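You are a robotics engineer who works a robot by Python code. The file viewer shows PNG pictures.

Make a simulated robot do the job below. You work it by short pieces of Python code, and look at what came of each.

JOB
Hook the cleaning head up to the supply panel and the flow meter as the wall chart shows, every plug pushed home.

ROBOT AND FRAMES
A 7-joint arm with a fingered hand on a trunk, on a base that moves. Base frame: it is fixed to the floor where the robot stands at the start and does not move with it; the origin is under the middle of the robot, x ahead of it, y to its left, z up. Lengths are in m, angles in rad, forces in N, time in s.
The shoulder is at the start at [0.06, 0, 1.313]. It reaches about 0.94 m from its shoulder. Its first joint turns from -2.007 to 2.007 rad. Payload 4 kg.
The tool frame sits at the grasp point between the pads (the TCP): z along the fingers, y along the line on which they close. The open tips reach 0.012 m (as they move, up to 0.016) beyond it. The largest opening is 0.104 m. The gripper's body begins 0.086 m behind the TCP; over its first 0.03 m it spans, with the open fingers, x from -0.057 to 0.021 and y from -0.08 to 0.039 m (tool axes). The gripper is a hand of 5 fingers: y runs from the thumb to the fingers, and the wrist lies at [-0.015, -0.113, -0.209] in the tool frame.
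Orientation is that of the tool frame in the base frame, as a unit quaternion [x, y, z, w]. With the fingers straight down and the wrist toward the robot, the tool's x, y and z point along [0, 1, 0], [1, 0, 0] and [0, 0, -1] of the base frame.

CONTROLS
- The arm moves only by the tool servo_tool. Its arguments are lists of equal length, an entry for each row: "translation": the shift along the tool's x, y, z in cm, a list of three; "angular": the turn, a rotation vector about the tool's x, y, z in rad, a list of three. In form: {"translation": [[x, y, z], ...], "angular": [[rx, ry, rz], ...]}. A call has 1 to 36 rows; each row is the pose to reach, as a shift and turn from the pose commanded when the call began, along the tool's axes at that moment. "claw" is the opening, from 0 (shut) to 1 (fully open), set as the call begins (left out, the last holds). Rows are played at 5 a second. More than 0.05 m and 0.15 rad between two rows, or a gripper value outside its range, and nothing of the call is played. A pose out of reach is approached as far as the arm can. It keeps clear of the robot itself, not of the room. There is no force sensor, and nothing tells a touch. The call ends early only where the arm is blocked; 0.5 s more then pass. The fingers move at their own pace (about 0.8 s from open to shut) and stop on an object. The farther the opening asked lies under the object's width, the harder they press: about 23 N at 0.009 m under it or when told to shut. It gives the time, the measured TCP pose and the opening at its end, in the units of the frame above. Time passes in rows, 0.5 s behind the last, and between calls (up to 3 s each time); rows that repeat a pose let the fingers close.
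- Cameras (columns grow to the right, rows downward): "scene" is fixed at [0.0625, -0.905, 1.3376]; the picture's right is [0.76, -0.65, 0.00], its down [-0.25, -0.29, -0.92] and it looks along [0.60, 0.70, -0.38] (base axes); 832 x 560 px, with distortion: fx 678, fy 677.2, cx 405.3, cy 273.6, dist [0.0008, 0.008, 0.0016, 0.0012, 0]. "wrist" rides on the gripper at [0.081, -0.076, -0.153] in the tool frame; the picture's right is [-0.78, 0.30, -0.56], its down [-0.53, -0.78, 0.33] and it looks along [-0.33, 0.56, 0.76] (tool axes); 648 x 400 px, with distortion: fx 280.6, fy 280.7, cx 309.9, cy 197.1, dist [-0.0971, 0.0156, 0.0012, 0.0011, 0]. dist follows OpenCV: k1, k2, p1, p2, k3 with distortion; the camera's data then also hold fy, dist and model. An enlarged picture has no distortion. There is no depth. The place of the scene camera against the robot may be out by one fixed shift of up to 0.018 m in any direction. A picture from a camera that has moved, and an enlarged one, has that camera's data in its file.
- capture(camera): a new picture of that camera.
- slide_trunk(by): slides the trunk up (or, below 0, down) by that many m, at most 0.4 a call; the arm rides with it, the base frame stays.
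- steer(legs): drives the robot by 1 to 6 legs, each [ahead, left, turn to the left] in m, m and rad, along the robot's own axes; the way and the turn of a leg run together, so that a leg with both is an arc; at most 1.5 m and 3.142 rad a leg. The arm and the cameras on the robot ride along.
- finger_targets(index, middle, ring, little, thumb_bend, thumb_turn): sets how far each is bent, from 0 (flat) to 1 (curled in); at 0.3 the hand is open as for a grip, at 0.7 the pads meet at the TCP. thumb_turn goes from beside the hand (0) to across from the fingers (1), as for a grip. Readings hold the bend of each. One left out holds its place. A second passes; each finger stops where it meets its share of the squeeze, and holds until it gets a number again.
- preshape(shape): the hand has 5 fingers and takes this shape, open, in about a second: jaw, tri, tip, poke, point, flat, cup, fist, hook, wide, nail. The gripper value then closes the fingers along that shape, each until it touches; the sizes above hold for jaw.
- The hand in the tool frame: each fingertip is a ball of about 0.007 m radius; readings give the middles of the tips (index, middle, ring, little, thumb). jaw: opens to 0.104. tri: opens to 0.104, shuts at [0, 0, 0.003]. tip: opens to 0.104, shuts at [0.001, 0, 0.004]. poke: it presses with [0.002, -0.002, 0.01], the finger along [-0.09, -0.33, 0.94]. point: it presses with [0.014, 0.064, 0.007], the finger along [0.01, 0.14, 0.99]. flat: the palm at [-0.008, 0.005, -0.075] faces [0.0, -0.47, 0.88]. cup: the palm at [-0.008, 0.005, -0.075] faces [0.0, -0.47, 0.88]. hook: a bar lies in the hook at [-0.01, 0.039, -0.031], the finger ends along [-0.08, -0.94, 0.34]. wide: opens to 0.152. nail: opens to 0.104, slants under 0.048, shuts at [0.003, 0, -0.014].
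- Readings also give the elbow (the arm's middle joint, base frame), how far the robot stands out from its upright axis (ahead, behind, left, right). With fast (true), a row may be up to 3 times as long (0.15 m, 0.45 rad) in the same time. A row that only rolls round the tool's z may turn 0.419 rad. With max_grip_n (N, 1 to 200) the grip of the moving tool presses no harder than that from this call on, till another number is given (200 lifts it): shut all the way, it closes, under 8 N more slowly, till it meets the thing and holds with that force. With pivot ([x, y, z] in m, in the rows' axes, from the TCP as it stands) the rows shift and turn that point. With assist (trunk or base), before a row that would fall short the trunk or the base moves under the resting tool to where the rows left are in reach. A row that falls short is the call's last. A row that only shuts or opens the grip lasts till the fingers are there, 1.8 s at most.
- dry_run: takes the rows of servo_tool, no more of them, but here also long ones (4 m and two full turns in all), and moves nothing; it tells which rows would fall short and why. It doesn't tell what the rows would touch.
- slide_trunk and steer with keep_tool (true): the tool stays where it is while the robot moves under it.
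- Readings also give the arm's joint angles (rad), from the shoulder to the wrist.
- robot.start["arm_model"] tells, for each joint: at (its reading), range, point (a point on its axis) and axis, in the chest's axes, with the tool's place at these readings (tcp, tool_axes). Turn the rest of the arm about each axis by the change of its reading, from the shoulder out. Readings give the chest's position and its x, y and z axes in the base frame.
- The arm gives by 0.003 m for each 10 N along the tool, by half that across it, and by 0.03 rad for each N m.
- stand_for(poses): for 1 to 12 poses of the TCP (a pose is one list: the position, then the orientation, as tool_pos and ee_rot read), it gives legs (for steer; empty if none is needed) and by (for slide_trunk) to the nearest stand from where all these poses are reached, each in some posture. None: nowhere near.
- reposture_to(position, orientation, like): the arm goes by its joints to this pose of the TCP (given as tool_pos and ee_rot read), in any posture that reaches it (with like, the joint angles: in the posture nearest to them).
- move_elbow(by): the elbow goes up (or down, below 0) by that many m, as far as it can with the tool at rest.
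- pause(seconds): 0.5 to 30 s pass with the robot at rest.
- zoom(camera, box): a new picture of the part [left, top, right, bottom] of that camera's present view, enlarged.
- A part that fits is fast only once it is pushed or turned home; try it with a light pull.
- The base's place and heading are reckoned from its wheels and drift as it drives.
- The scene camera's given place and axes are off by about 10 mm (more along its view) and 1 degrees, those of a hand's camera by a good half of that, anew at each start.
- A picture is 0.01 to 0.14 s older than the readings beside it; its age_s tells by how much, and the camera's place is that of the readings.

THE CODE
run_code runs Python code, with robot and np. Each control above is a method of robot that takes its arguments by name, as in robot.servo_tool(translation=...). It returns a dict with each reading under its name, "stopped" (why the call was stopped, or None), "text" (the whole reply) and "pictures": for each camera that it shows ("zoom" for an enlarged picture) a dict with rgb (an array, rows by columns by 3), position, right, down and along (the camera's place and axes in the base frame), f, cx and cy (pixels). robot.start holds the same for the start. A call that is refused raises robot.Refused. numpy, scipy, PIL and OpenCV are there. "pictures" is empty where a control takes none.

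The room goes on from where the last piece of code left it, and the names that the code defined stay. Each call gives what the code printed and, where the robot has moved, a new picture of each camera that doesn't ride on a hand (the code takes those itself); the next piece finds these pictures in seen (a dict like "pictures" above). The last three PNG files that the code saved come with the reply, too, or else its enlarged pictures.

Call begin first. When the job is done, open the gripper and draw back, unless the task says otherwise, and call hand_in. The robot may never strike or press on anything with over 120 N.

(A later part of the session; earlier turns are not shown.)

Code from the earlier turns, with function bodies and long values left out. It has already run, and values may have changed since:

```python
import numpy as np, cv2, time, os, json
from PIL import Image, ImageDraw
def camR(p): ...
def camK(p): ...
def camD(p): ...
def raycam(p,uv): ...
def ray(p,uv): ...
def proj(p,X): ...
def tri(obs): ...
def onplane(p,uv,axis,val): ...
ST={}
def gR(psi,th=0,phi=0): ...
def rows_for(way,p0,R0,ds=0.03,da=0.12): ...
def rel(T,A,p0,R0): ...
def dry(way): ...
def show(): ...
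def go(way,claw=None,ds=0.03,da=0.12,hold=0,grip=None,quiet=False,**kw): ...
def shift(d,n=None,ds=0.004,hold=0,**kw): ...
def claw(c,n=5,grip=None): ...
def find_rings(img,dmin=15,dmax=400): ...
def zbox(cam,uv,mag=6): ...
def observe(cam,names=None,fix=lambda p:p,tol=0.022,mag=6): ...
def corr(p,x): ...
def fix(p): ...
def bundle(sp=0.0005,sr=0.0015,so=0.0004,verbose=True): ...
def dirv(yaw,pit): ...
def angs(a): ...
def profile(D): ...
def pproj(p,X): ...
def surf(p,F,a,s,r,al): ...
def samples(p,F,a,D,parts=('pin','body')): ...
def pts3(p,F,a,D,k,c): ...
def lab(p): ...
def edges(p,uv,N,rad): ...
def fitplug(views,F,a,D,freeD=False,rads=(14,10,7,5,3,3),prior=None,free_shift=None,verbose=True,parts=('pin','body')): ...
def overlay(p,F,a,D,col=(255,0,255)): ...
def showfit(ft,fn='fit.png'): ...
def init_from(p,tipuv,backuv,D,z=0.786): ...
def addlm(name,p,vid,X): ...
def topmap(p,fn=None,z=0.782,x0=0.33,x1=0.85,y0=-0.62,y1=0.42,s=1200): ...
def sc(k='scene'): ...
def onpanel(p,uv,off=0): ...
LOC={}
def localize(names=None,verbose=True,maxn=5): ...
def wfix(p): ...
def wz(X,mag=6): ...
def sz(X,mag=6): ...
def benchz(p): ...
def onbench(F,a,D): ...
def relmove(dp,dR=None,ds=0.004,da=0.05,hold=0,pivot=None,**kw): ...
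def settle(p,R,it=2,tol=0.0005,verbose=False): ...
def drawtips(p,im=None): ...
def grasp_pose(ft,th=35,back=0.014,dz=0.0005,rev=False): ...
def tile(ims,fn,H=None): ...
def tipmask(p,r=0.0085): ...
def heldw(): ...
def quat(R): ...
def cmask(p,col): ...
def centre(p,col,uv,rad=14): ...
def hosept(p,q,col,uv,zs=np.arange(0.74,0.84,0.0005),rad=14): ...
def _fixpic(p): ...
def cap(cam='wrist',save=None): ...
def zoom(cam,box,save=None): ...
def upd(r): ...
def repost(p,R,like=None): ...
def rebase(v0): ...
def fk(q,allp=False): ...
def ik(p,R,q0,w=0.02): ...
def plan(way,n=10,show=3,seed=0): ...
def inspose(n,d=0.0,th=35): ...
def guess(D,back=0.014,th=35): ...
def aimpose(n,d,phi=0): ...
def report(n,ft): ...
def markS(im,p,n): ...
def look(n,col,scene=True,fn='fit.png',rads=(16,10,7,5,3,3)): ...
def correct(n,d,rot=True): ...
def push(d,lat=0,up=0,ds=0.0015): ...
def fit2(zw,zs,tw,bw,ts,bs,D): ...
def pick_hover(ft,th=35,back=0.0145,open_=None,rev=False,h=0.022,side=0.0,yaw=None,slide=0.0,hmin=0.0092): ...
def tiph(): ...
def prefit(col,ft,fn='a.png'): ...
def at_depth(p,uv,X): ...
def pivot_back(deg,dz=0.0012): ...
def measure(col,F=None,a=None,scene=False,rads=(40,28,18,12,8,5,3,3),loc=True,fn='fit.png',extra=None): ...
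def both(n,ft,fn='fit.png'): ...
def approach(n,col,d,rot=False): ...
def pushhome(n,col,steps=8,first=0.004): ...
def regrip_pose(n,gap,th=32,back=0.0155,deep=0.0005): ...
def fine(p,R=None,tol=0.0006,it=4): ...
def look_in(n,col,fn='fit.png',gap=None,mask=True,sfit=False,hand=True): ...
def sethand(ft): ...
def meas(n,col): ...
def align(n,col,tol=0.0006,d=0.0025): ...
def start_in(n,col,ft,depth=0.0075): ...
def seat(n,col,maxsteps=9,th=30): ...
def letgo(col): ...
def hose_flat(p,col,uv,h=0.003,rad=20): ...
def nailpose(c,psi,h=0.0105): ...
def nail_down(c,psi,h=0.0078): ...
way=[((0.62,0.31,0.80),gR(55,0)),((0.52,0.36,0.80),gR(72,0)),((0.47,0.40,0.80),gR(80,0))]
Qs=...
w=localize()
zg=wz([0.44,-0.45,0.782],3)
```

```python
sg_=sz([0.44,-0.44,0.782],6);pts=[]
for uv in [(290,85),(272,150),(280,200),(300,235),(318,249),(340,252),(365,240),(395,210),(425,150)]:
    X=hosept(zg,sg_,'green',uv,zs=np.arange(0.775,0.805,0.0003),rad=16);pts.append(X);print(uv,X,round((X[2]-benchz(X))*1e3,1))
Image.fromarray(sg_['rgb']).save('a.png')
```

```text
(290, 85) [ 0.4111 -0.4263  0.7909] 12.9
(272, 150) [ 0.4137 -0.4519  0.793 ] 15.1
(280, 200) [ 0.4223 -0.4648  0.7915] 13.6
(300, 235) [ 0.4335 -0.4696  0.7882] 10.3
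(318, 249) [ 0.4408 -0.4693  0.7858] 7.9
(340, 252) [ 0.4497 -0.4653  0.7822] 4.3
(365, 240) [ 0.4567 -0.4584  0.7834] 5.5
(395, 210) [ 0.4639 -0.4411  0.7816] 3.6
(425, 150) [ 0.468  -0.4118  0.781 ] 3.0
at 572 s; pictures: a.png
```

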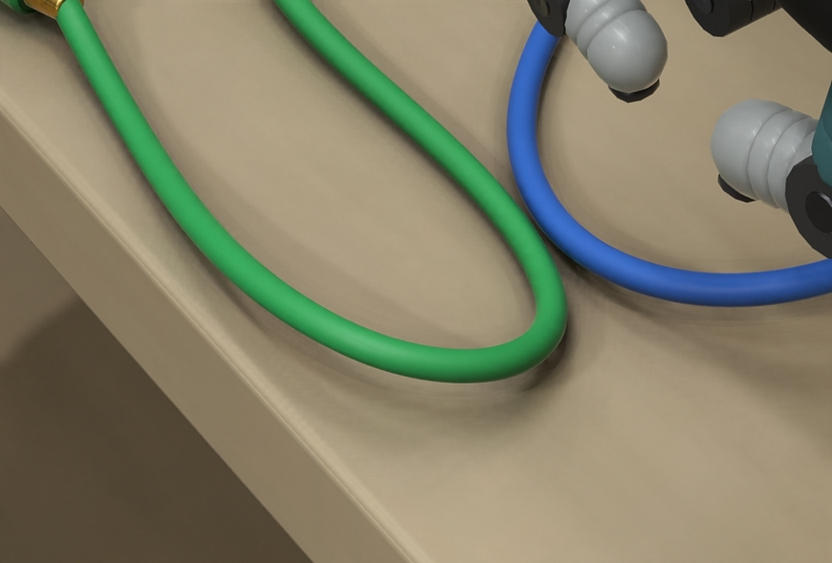

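```python
p,R=nail_down([0.4325,-0.4692],175);a=wz(LOC['tp']+[0,0,0.012],4)
claw(0,n=7,grip=5);b=wz(LOC['tp']+[0,0,0.012],4)
relmove([0.005,0.01,0.04],ds=0.008,hold=2);localize(verbose=False,maxn=2);print(ST['r']['finger_gap'])
c=wz(LOC['tp']+[0.0,0,0.012],4);tile([a['rgb'],b['rgb'],c['rgb']],'a.png')
```

```text
tip heights [8.1 9.8] err [-0.1 -0.1 -1.1]
gap 0.002 tips [[0.0048, 0.0042, -0.0147], [-0.0084, -0.0045, -0.0507], [0.0029, -0.014, -0.0149]] p [ 0.4358 -0.4706  0.7722]
0.0
at 583 s; pictures: scene, a.png
```

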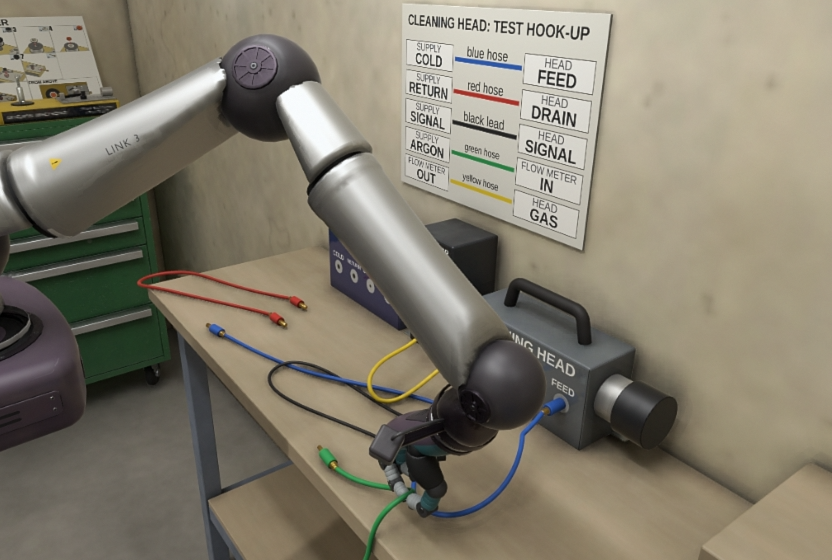

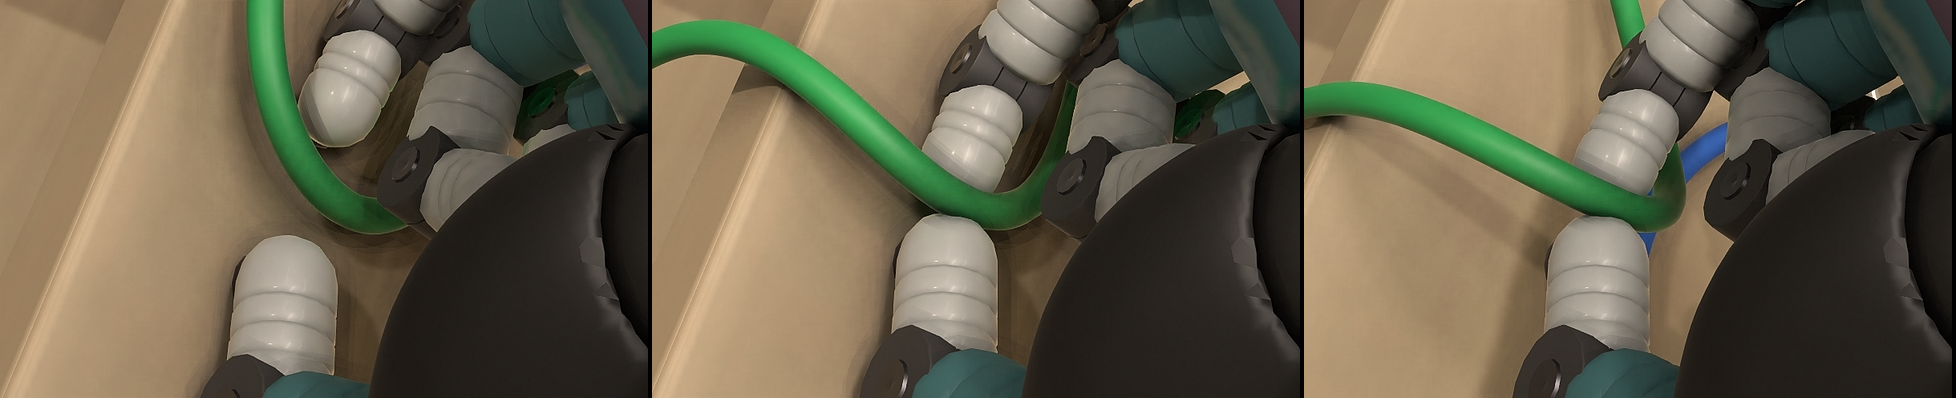

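```python
a=cap('wrist')
go(((0.445,-0.44,0.90),gR(175,0)),ds=0.008,hold=3)
b=cap('wrist');c=zoom('wrist',zbox('wrist',(315,240),4));print(ST['r']['finger_gap']);tile([a['rgb'],b['rgb'],c['rgb']],'a.png')
```

```text
at [ 0.4451 -0.4405  0.9   ] err mm [-0.1  0.5 -0. ] rot deg [-0.11  0.01 -0.05] gap 0.0
0.0
at 587 s; pictures: scene, a.png
```

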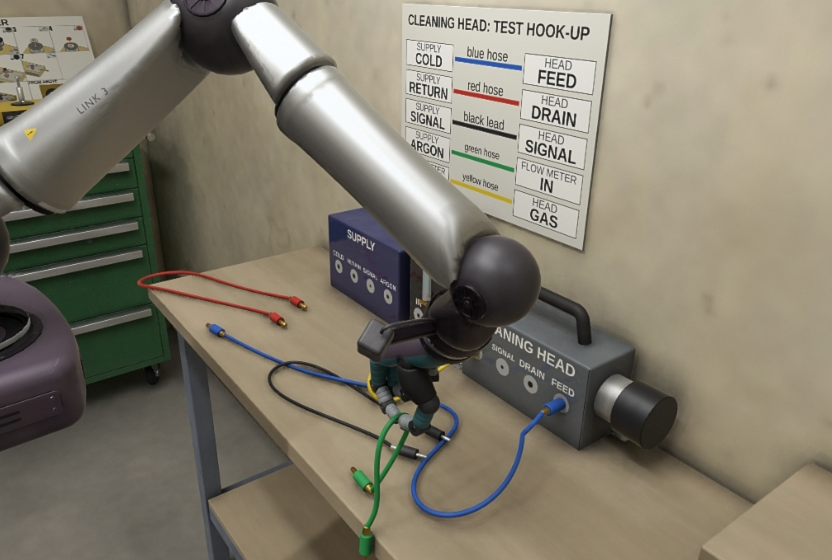

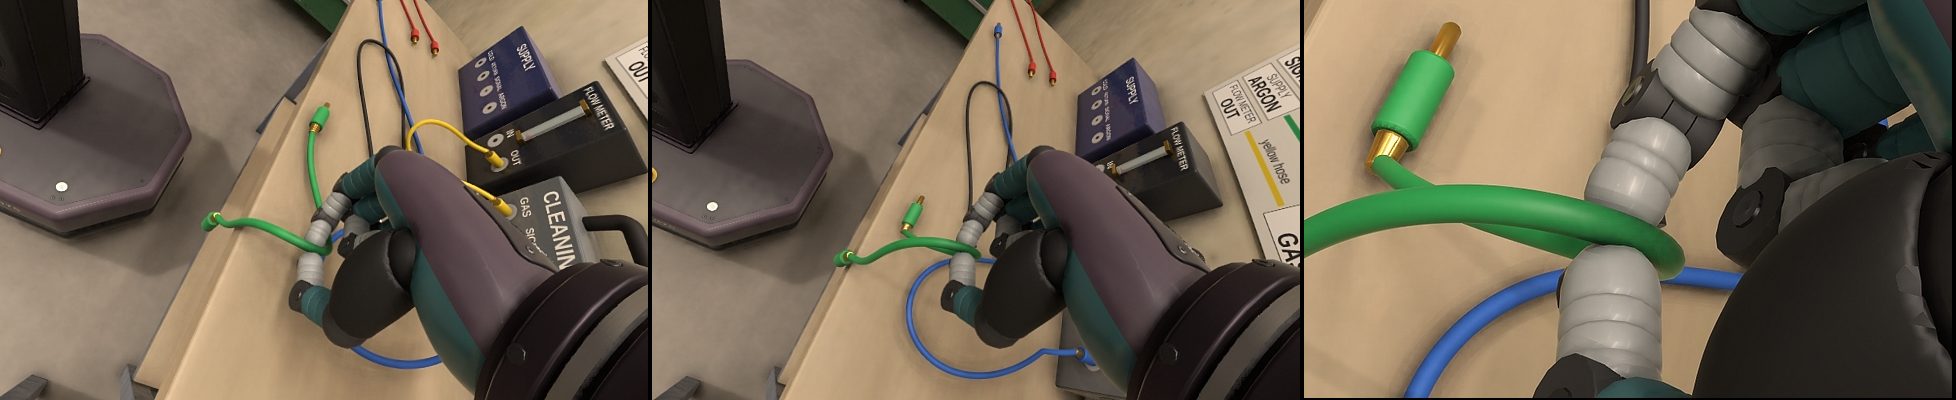

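```python
go(((0.455,-0.42,1.0),gR(175,0)),ds=0.008,hold=3,grip=7)
a=cap('scene')
way=[((0.52,-0.28,1.01),gR(130,0)),((0.60,-0.10,1.0),gR(86,0))]
print(dry(way+[((0.66,-0.10,0.96),gR(86,0)),((0.51,-0.10,0.8),gR(86,0))])['text'][:200])
go(way,ds=0.012,da=0.06,hold=8);show()
w=localize();c=sz([0.60,-0.10,0.89],3);tile([a['rgb'][200:,200:600],w['rgb'],c['rgb']],'a.png')
```

```text
at [ 0.4563 -0.4179  1.0013] err mm [-1.3 -2.1 -1.3] rot deg [ 0.33 -0.36  0.06] gap 0.0
every row is in reach
fingertips at the last pose, as now bent (base frame): [[0.51, -0.096, 0.814], [0.503, -0.107, 0.857], [0.501, -0.124, 0.864], [0.499, -0.136, 0.869], [0.494, -0.097, 0.814]]
at [ 0.5989 -0.1015  1.0002] err mm [ 1.1  1.5 -0.2] rot deg [-0.07  0.41 -0.17] gap 0.0
p [ 0.5989 -0.1015  1.0002] gap 0.0 q [-0.937, 0.515, -1.03, 1.962, -2.103, -0.377, 2.44] elbow [0.2078, -0.0097, 1.4085]
loc ['ARGON', 'SSIG', 'RET', 'COLD', 'IN'] d [-0.26  0.37 -0.26 -0.09  0.17  0.46] sd [0.21 0.22 0.19] cost 1.1 tool [ 0.5996 -0.1004  1.0005] vs reading [0.7 1.1 0.2]
at 603 s; pictures: scene, a.png
```

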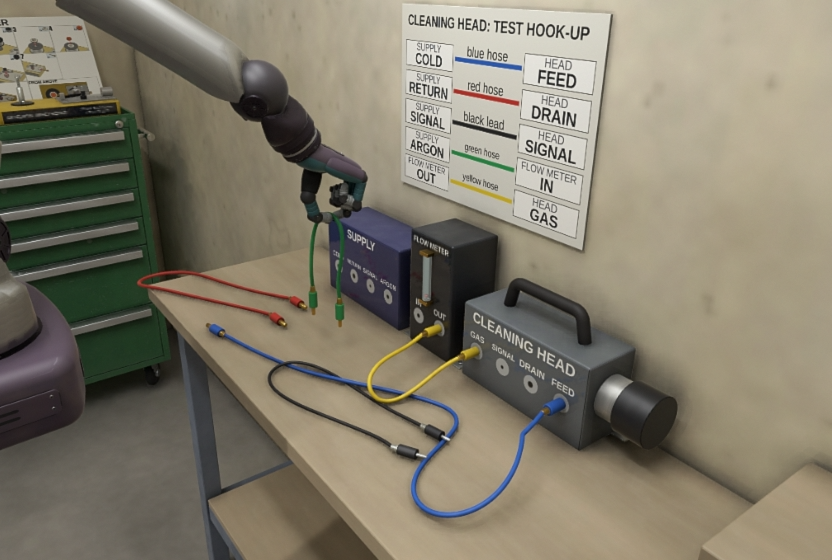

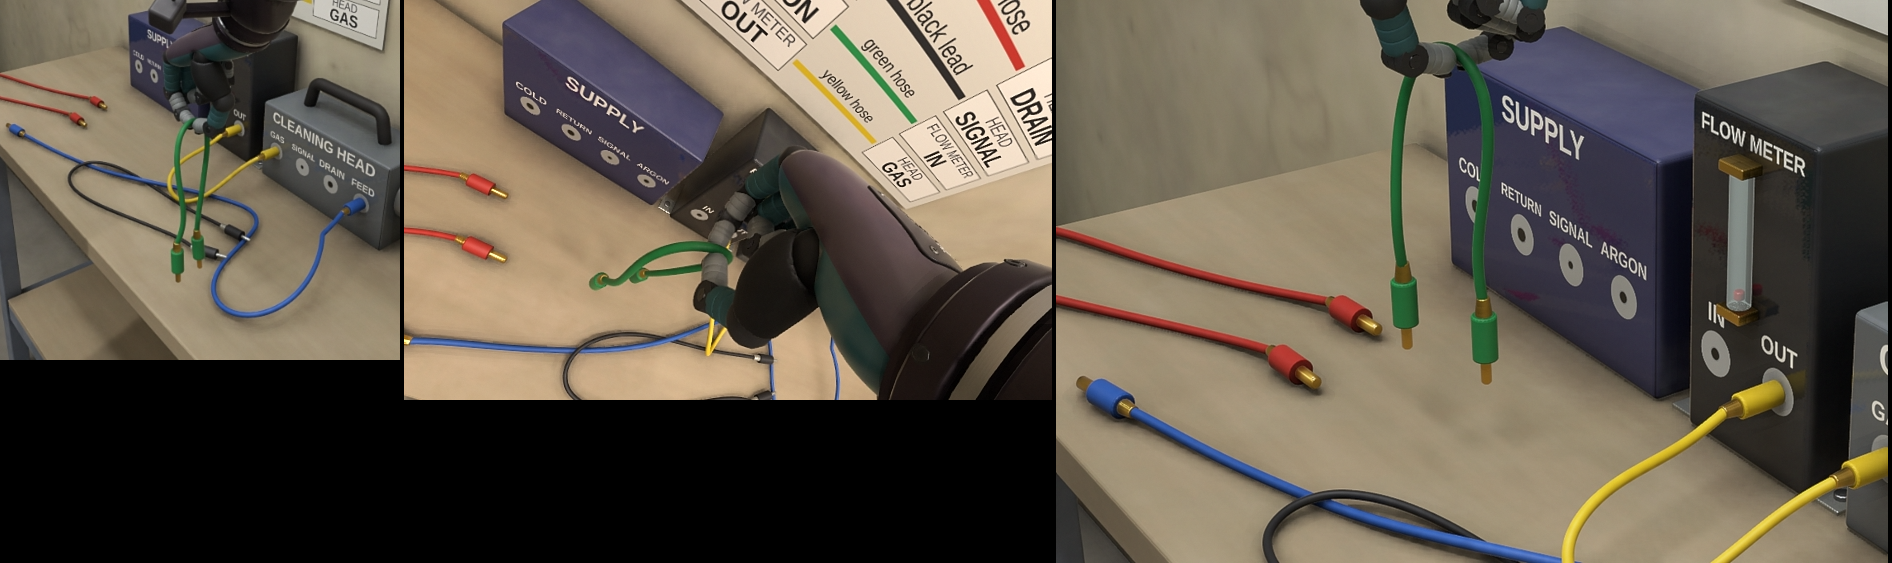

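```python
R=gR(86,0)
print(tri([(w,(190,287)),(c,(351,346))]),tri([(w,(229,277)),(c,(430,382))]))
go(((0.668,-0.097,0.97),R),ds=0.006,hold=8)
way=[((x,-0.097+(0.668-x)*0.06,z),R) for x,z in [(0.668,0.95),(0.645,0.932),(0.62,0.917),(0.595,0.89),(0.56,0.865),(0.53,0.835),(0.512,0.797)]]
go(way[:4],ds=0.005,hold=1);c=sz([0.62,-0.10,0.83],4)
go(way[4:],ds=0.008,hold=2);d=sz([0.60,-0.10,0.80],4);show()
w=localize();tile([c['rgb'],d['rgb'],w['rgb']],'a.png')
```

```text
(array([ 0.5778, -0.0649,  0.8454]), [0.0020726949700487778, 0.002072694970048565]) (array([ 0.6044, -0.1024,  0.8307]), [0.00042261431622984665, 0.0004226143162299971])
at [ 0.6661 -0.0972  0.9693] err mm [1.9 0.2 0.7] rot deg [-0.09 -0.24  0.15] gap 0.0
at [ 0.5955 -0.094   0.8891] err mm [-0.5  1.4  0.9] rot deg [ 0.25  0.07 -0.26] gap 0.0
at [ 0.5124 -0.0868  0.7978] err mm [-0.4 -0.8 -0.8] rot deg [-0.24  0.09 -0.01] gap 0.0
p [ 0.5124 -0.0868  0.7978] gap 0.0 q [-0.955, 1.056, -0.831, 2.232, -0.52, -0.604, 1.255] elbow [0.2825, 0.1045, 1.2768]
loc ['ARGON', 'IN', 'HSIG', 'DRAIN'] d [ 0.58  1.01  0.54  1.09 -0.33  0.13] sd [0.24 0.14 0.19] cost 5.3 tool [ 0.513  -0.086   0.7978] vs reading [ 0.6  0.8 -0. ]
at 617 s; pictures: scene, a.png
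```

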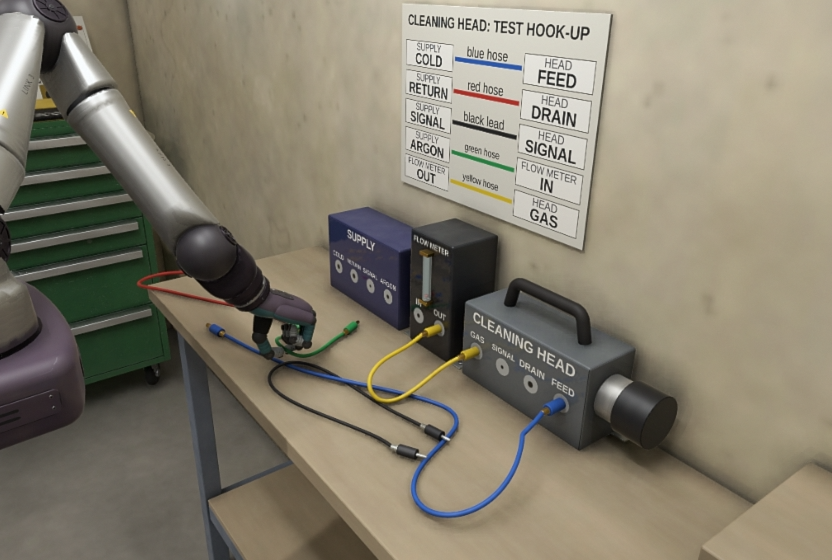

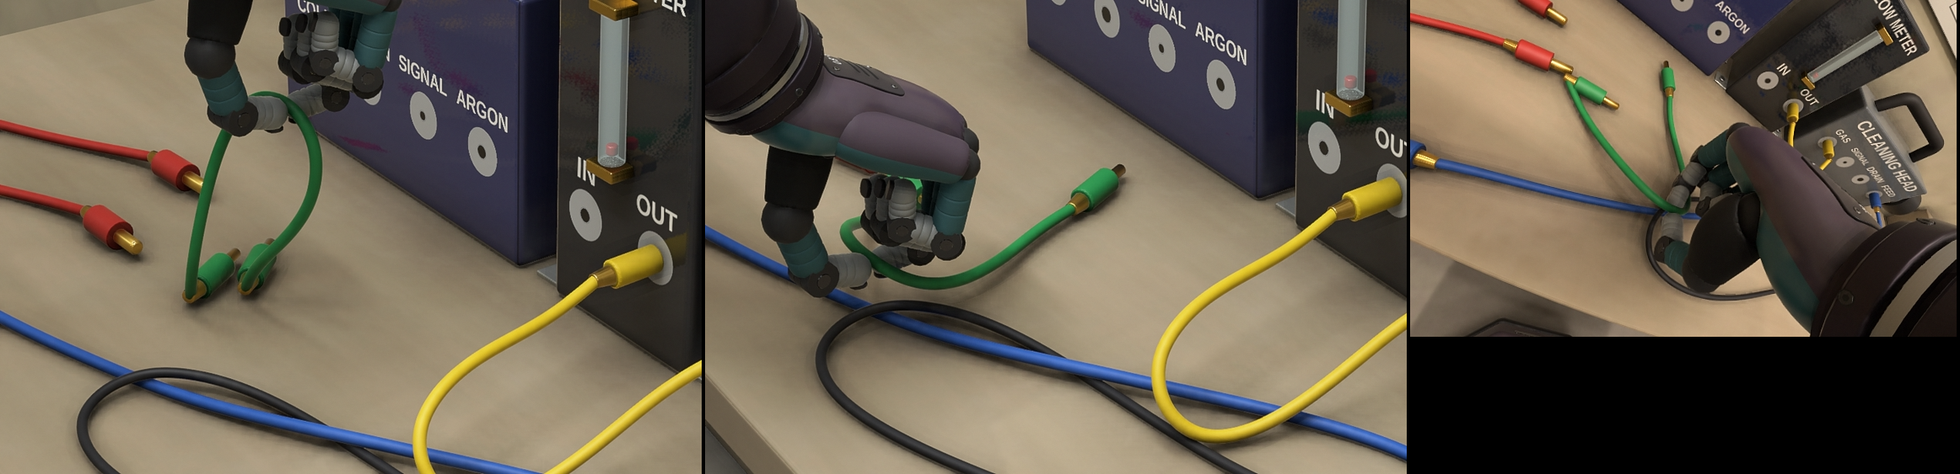

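```python
go(((0.475,-0.155,0.80),gR(86,0)),ds=0.006,hold=2)
w=localize();d=sz([0.57,-0.10,0.80],4);tile([d['rgb'],w['rgb']],'a.png')
```

```text
at [ 0.4743 -0.1532  0.8009] err mm [ 0.7 -1.8 -0.9] rot deg [-0.24  0.09 -0.01] gap 0.0
loc ['IN', 'HSIG', 'DRAIN'] d [ 0.03  0.6   0.25 -0.51 -0.06  0.34] sd [0.26 0.19 0.21] cost 1.5 tool [ 0.4748 -0.1518  0.8004] vs reading [ 0.5  1.4 -0.6]
at 621 s; pictures: scene, a.png
```

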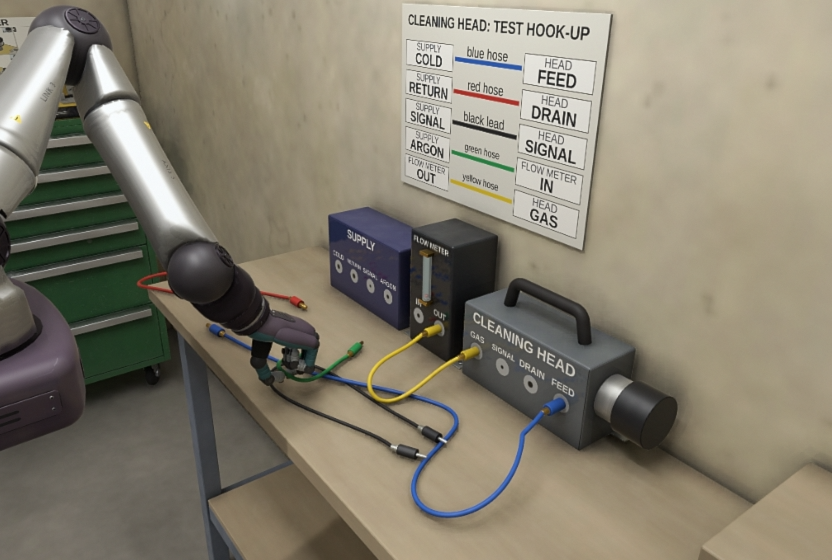

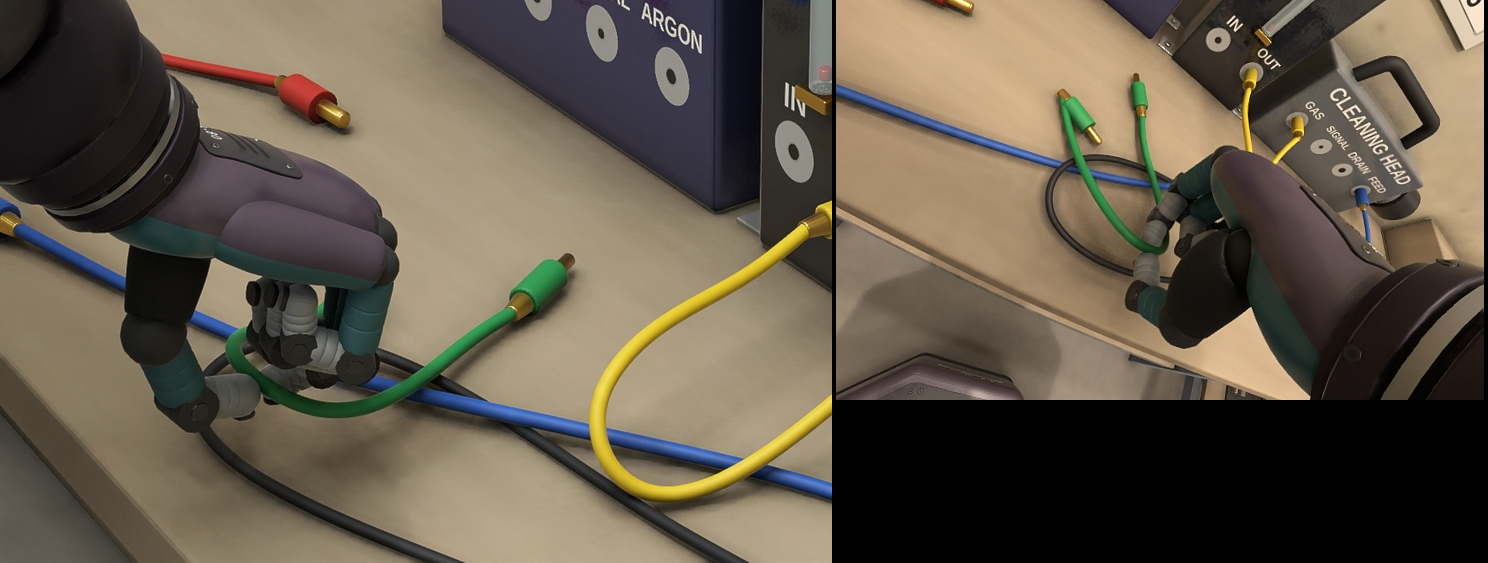

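```python
go([((0.53,-0.12,0.90),R),((0.58,-0.10,0.975),R),((0.668,-0.105,0.975),R)],ds=0.008,hold=10)
way=[((x,-0.105+(0.668-x)*0.03,z),R) for x,z in [(0.668,0.95),(0.645,0.932),(0.618,0.918),(0.585,0.898),(0.535,0.88),(0.495,0.847),(0.472,0.80)]]
go(way[:4],ds=0.005,hold=1);c=sz([0.62,-0.10,0.83],4)
go(way[4:],ds=0.008,hold=2);d=sz([0.58,-0.10,0.80],4);show()
w=localize();tile([c['rgb'],d['rgb'],w['rgb']],'a.png')
```

```text
at [ 0.6697 -0.1051  0.9729] err mm [-1.7  0.1  2.1] rot deg [ 0.31 -0.33  0.07] gap 0.0
at [ 0.5863 -0.1026  0.8978] err mm [-1.3  0.1  0.2] rot deg [-0.01 -0.16  0.15] gap 0.0
at [ 0.4693 -0.0974  0.8014] err mm [ 2.7 -1.7 -1.4] rot deg [0.33 0.15 0.07] gap 0.0
p [ 0.4693 -0.0974  0.8014] gap 0.0 q [-1.037, 1.096, -0.876, 2.363, -0.456, -0.716, 1.243] elbow [0.2669, 0.1211, 1.2637]
loc ['IN', 'ARGON', 'HSIG', 'DRAIN'] d [ 1.07  0.76 -0.28 -0.03 -0.04  0.88] sd [0.24 0.16 0.21] cost 4.3 tool [ 0.4709 -0.0973  0.8012] vs reading [ 1.6  0.1 -0.3]
at 643 s; pictures: scene, a.png
```

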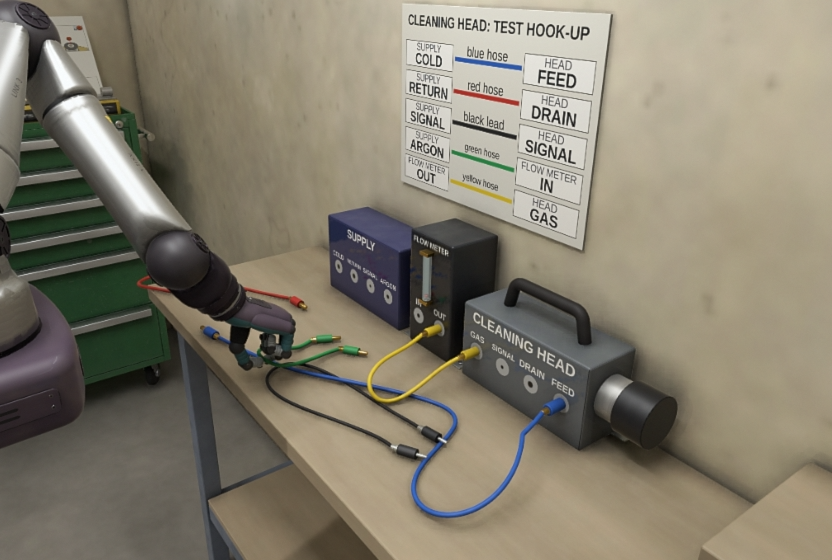

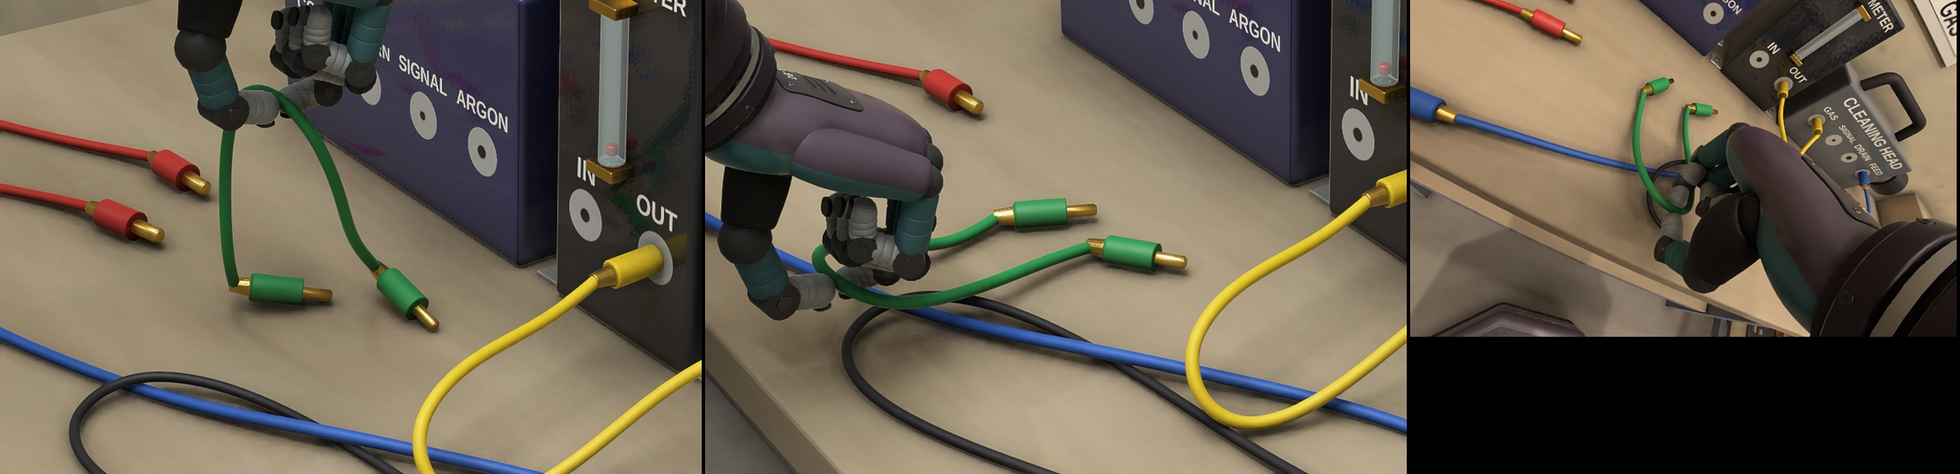

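```python
go(((0.468,-0.099,0.787),R),ds=0.005,hold=1)
claw(0.24,n=5);a=cap('wrist')
relmove([-0.004,0,0.06],ds=0.008,hold=1)
w=localize();topmap(cap('scene'),'map.png');tile([a['rgb'],w['rgb']],'a.png')
```

```text
at [ 0.4689 -0.1001  0.7864] err mm [-0.9  1.1  0.6] rot deg [-0.32  0.17 -0.01] gap 0.0
gap 0.0249 tips [[0.0016, 0.0196, -0.0148], [-0.0085, -0.0041, -0.0466], [0.0017, -0.0209, -0.015]] p [ 0.4688 -0.1004  0.7864]
loc ['ARGON', 'IN', 'HSIG', 'DRAIN'] d [ 0.04  0.11 -0.06  1.34 -0.07 -0.64] sd [0.25 0.18 0.22] cost 4.3 tool [ 0.4663 -0.0994  0.8449] vs reading [-0.1  1.4 -0.1]
at 647 s; pictures: scene, map.png, a.png
```

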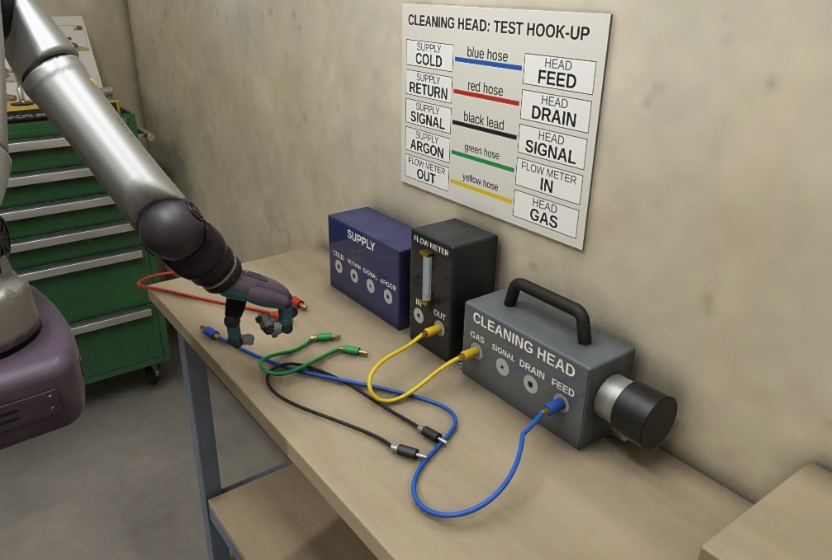

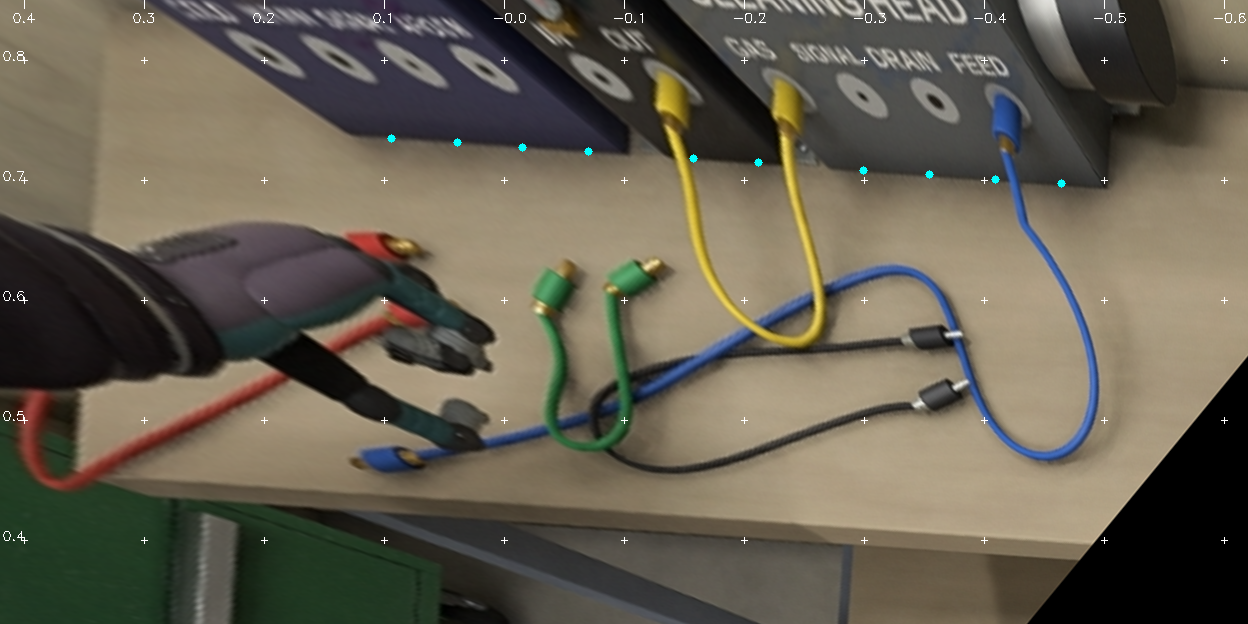

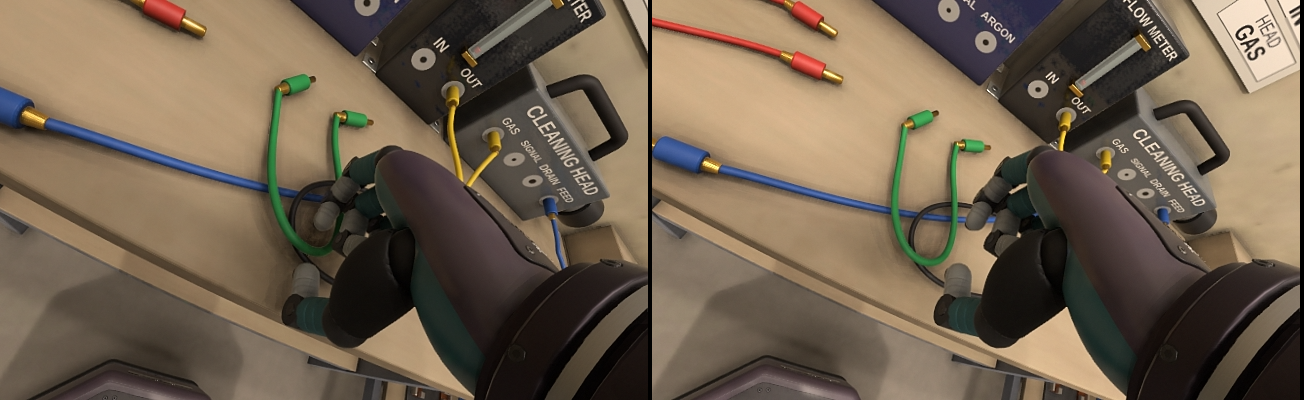

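```python
import inspect
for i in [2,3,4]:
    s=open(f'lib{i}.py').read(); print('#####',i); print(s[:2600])
topmap(cap('scene'),'map.png');
w=cap('wrist','w.png')
```

```text
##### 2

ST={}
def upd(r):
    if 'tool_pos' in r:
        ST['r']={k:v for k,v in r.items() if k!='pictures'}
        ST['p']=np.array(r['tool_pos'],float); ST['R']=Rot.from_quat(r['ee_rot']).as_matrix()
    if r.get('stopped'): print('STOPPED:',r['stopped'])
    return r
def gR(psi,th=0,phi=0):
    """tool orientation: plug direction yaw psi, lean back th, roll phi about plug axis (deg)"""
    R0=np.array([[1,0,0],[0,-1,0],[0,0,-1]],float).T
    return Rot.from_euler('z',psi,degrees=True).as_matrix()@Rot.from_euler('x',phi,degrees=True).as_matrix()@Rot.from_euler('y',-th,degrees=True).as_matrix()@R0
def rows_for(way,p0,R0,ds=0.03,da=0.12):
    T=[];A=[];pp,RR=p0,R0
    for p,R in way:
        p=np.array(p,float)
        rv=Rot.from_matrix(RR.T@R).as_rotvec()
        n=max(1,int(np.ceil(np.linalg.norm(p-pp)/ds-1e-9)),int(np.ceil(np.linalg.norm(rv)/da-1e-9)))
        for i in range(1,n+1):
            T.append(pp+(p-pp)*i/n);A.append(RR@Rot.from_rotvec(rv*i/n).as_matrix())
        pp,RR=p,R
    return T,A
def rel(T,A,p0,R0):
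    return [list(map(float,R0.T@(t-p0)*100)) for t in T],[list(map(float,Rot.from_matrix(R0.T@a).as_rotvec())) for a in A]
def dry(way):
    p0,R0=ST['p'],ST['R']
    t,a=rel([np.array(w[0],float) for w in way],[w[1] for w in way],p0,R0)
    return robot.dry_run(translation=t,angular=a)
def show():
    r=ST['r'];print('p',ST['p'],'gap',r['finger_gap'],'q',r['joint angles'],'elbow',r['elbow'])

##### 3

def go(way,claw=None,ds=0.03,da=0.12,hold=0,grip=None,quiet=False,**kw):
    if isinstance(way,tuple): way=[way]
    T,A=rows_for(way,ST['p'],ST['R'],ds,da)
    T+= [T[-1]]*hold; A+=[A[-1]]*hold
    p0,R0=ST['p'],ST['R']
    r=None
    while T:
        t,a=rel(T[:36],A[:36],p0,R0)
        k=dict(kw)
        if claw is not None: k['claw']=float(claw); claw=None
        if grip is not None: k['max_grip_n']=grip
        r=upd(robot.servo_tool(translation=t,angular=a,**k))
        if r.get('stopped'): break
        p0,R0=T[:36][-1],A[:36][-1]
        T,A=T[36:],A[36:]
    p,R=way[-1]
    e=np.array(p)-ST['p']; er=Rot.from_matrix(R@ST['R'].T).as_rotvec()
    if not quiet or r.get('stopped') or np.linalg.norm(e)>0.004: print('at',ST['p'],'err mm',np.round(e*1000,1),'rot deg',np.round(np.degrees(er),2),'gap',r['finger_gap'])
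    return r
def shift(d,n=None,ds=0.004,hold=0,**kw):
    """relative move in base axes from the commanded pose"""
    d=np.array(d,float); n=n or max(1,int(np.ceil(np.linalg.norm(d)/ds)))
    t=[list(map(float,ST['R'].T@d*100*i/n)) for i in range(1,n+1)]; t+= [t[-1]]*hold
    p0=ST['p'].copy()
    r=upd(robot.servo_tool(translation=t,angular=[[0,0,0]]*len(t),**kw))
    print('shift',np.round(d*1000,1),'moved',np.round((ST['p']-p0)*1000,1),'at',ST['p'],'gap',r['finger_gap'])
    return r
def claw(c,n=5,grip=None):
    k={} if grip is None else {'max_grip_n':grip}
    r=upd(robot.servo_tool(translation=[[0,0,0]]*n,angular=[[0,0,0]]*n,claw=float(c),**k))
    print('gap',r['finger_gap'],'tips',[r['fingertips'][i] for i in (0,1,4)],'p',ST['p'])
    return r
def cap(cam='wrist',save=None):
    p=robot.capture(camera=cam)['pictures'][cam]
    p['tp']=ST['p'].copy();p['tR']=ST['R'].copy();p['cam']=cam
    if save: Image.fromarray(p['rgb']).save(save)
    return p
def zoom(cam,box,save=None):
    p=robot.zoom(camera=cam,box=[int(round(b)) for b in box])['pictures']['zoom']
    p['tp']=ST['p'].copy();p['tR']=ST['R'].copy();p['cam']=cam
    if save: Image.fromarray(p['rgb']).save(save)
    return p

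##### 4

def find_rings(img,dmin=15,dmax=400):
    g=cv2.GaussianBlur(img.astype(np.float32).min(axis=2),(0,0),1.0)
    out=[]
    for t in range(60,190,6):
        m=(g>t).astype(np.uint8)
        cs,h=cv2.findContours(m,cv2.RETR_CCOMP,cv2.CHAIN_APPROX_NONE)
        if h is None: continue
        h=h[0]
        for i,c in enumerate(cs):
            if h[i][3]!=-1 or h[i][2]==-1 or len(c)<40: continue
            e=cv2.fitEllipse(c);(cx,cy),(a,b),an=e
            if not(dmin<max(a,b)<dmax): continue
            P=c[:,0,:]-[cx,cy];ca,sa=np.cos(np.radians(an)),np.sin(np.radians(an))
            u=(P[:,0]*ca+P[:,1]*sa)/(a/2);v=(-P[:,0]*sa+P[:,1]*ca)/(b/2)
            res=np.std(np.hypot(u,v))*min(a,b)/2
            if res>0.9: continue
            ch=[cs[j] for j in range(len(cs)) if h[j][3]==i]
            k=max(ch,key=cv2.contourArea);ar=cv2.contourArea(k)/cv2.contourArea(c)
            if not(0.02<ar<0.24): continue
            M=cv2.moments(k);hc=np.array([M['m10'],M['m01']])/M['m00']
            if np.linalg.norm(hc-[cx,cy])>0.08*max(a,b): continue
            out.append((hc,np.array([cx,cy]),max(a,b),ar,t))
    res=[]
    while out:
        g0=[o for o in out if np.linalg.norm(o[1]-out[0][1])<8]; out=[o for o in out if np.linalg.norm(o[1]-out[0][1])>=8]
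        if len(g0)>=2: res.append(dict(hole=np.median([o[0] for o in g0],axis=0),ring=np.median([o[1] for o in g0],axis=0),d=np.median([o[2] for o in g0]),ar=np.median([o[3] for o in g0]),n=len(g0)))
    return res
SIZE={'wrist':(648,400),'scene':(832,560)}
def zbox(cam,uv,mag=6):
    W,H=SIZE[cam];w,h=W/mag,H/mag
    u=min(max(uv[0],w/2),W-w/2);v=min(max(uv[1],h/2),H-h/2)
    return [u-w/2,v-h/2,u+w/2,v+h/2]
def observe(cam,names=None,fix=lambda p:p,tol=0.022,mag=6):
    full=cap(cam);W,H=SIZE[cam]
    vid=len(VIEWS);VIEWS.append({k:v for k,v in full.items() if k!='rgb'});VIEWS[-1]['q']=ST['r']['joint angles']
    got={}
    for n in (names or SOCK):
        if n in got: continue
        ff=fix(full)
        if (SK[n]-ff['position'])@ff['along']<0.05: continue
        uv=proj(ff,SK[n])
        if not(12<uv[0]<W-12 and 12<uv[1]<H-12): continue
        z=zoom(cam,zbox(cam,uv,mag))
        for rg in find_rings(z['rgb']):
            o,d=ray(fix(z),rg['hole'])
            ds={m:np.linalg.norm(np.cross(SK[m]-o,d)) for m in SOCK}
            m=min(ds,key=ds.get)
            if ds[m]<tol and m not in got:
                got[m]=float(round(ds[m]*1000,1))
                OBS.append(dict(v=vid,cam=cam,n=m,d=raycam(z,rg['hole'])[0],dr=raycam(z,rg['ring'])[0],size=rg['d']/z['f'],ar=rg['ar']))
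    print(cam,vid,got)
at 647 s; pictures: map.png, w.png
```

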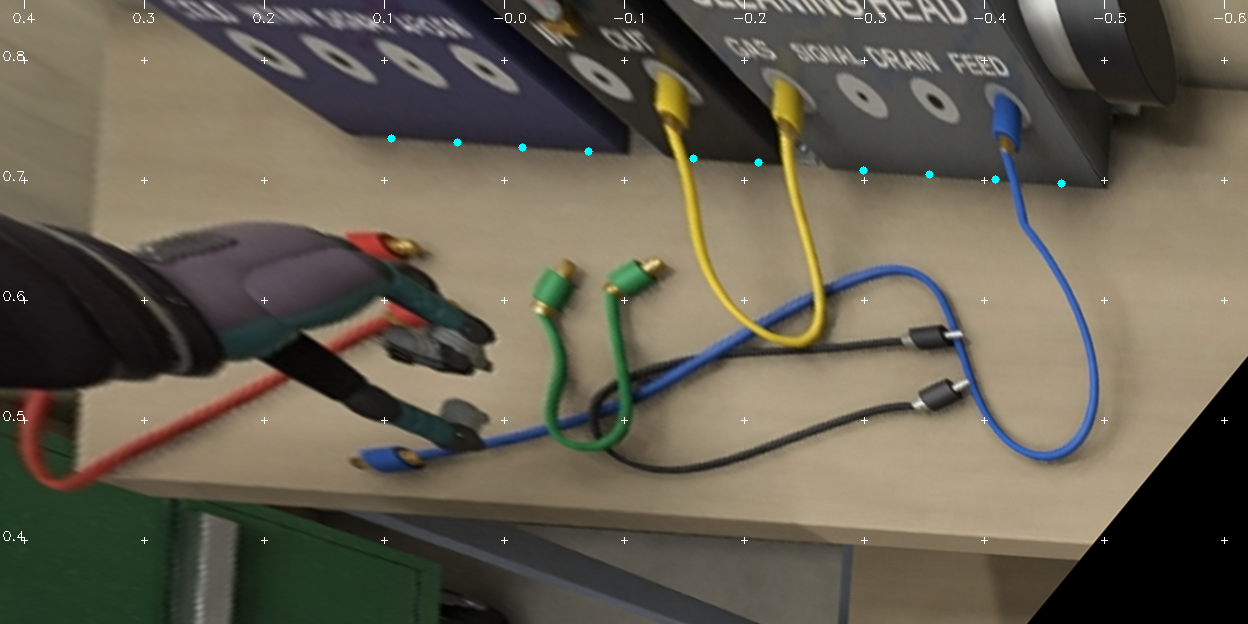

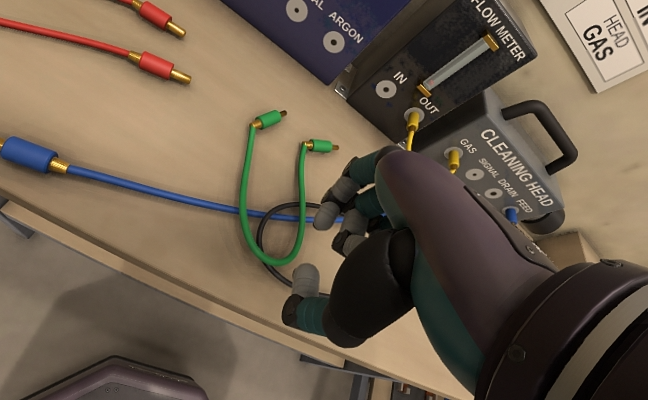

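```python
show()
way=[(np.array([0.49,-0.10,0.90]),gR(80,5)),(np.array([0.54,-0.10,0.90]),gR(15,20)),(np.array([0.595,-0.10,0.85]),gR(-48,30))]
print(dry(way)['text'][:900])
Q=plan(way,n=6)
```

```text
p [ 0.4664 -0.1009  0.845 ] gap 0.0249 q [-1.066, 0.908, -0.97, 2.416, -0.618, -0.63, 1.262] elbow [0.2415, 0.0966, 1.3176]
every row is in reach
fingertips at the last pose, as now bent (base frame): [[0.574, -0.107, 0.863], [0.574, -0.071, 0.886], [0.564, -0.056, 0.885], [0.556, -0.046, 0.886], [0.604, -0.079, 0.864]]
score -0.01 margin 0.29 [ 0.34  0.43  0.5   2.37  0.8  -0.38 -0.6 ] -> [-0.19  1.06  0.34  1.38  2.26 -1.47  0.33] elbow [ 0.25 -0.19  1.42] [ 0.41 -0.09  1.28]
score -0.02 margin 0.29 [ 0.45  0.46  0.62  2.37  0.87 -0.42 -0.69] -> [-0.19  1.06  0.34  1.38  2.26 -1.47  0.33] elbow [ 0.25 -0.21  1.42] [ 0.41 -0.09  1.28]
score -0.05 margin 0.29 [-1.    0.62 -0.98  2.37 -0.84 -0.4   1.39] -> [-1.05  1.47 -1.21  1.38  0.56  1.32  2.56] elbow [0.22 0.03 1.39] [0.28 0.16 1.14]
at 647 s; pictures: scene
```

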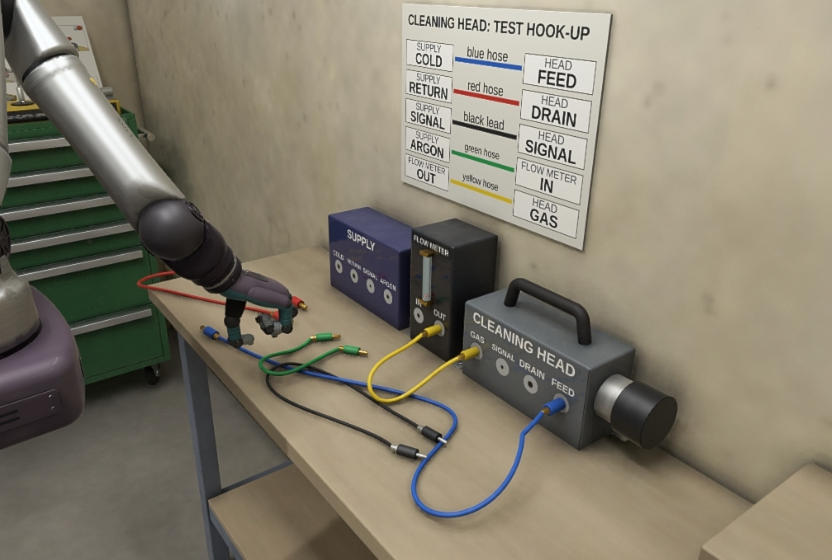

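```python
go((ST['p']+[0.005,0,0.03],ST['R']),quiet=True)
upd(robot.preshape(shape='tip'))
way=[(np.array([0.475,0.04,0.86]),gR(88,28))]
print(dry(way)['text'][:200])
go(way,claw=0.25,ds=0.02,hold=2)
show()
w=localize(); X=np.array([0.465,0.10,0.786]); zy=wz(X,3.5); sy=sz(X,8)
tile([zy['rgb'],sy['rgb']],'a.png'); Image.fromarray(w['rgb']).save('w.png')
```

```text
every row is in reach
fingertips at the last pose, as now bent (base frame): [[0.533, 0.04, 0.859], [0.47, 0.011, 0.898], [0.466, -0.006, 0.897], [0.465, -0.019, 0.898], [0.416, 0.044, 0.859]]
at [0.4777 0.0388 0.862 ] err mm [-2.7  1.2 -2. ] rot deg [ 0.18  0.06 -0.21] gap 0.0252
p [0.4777 0.0388 0.862 ] gap 0.0252 q [-1.011, 0.817, -0.752, 2.353, -0.571, -0.841, 1.461] elbow [0.2436, 0.0696, 1.3433]
loc ['SSIG', 'RET', 'COLD', 'ARGON', 'IN'] d [ 0.32 -0.34  0.48  0.71 -0.32 -0.62] sd [0.21 0.22 0.21] cost 3.1 tool [0.4779 0.0388 0.8625] vs reading [ 0.2 -0.   0.5]
at 652 s; pictures: scene, a.png, w.png
```

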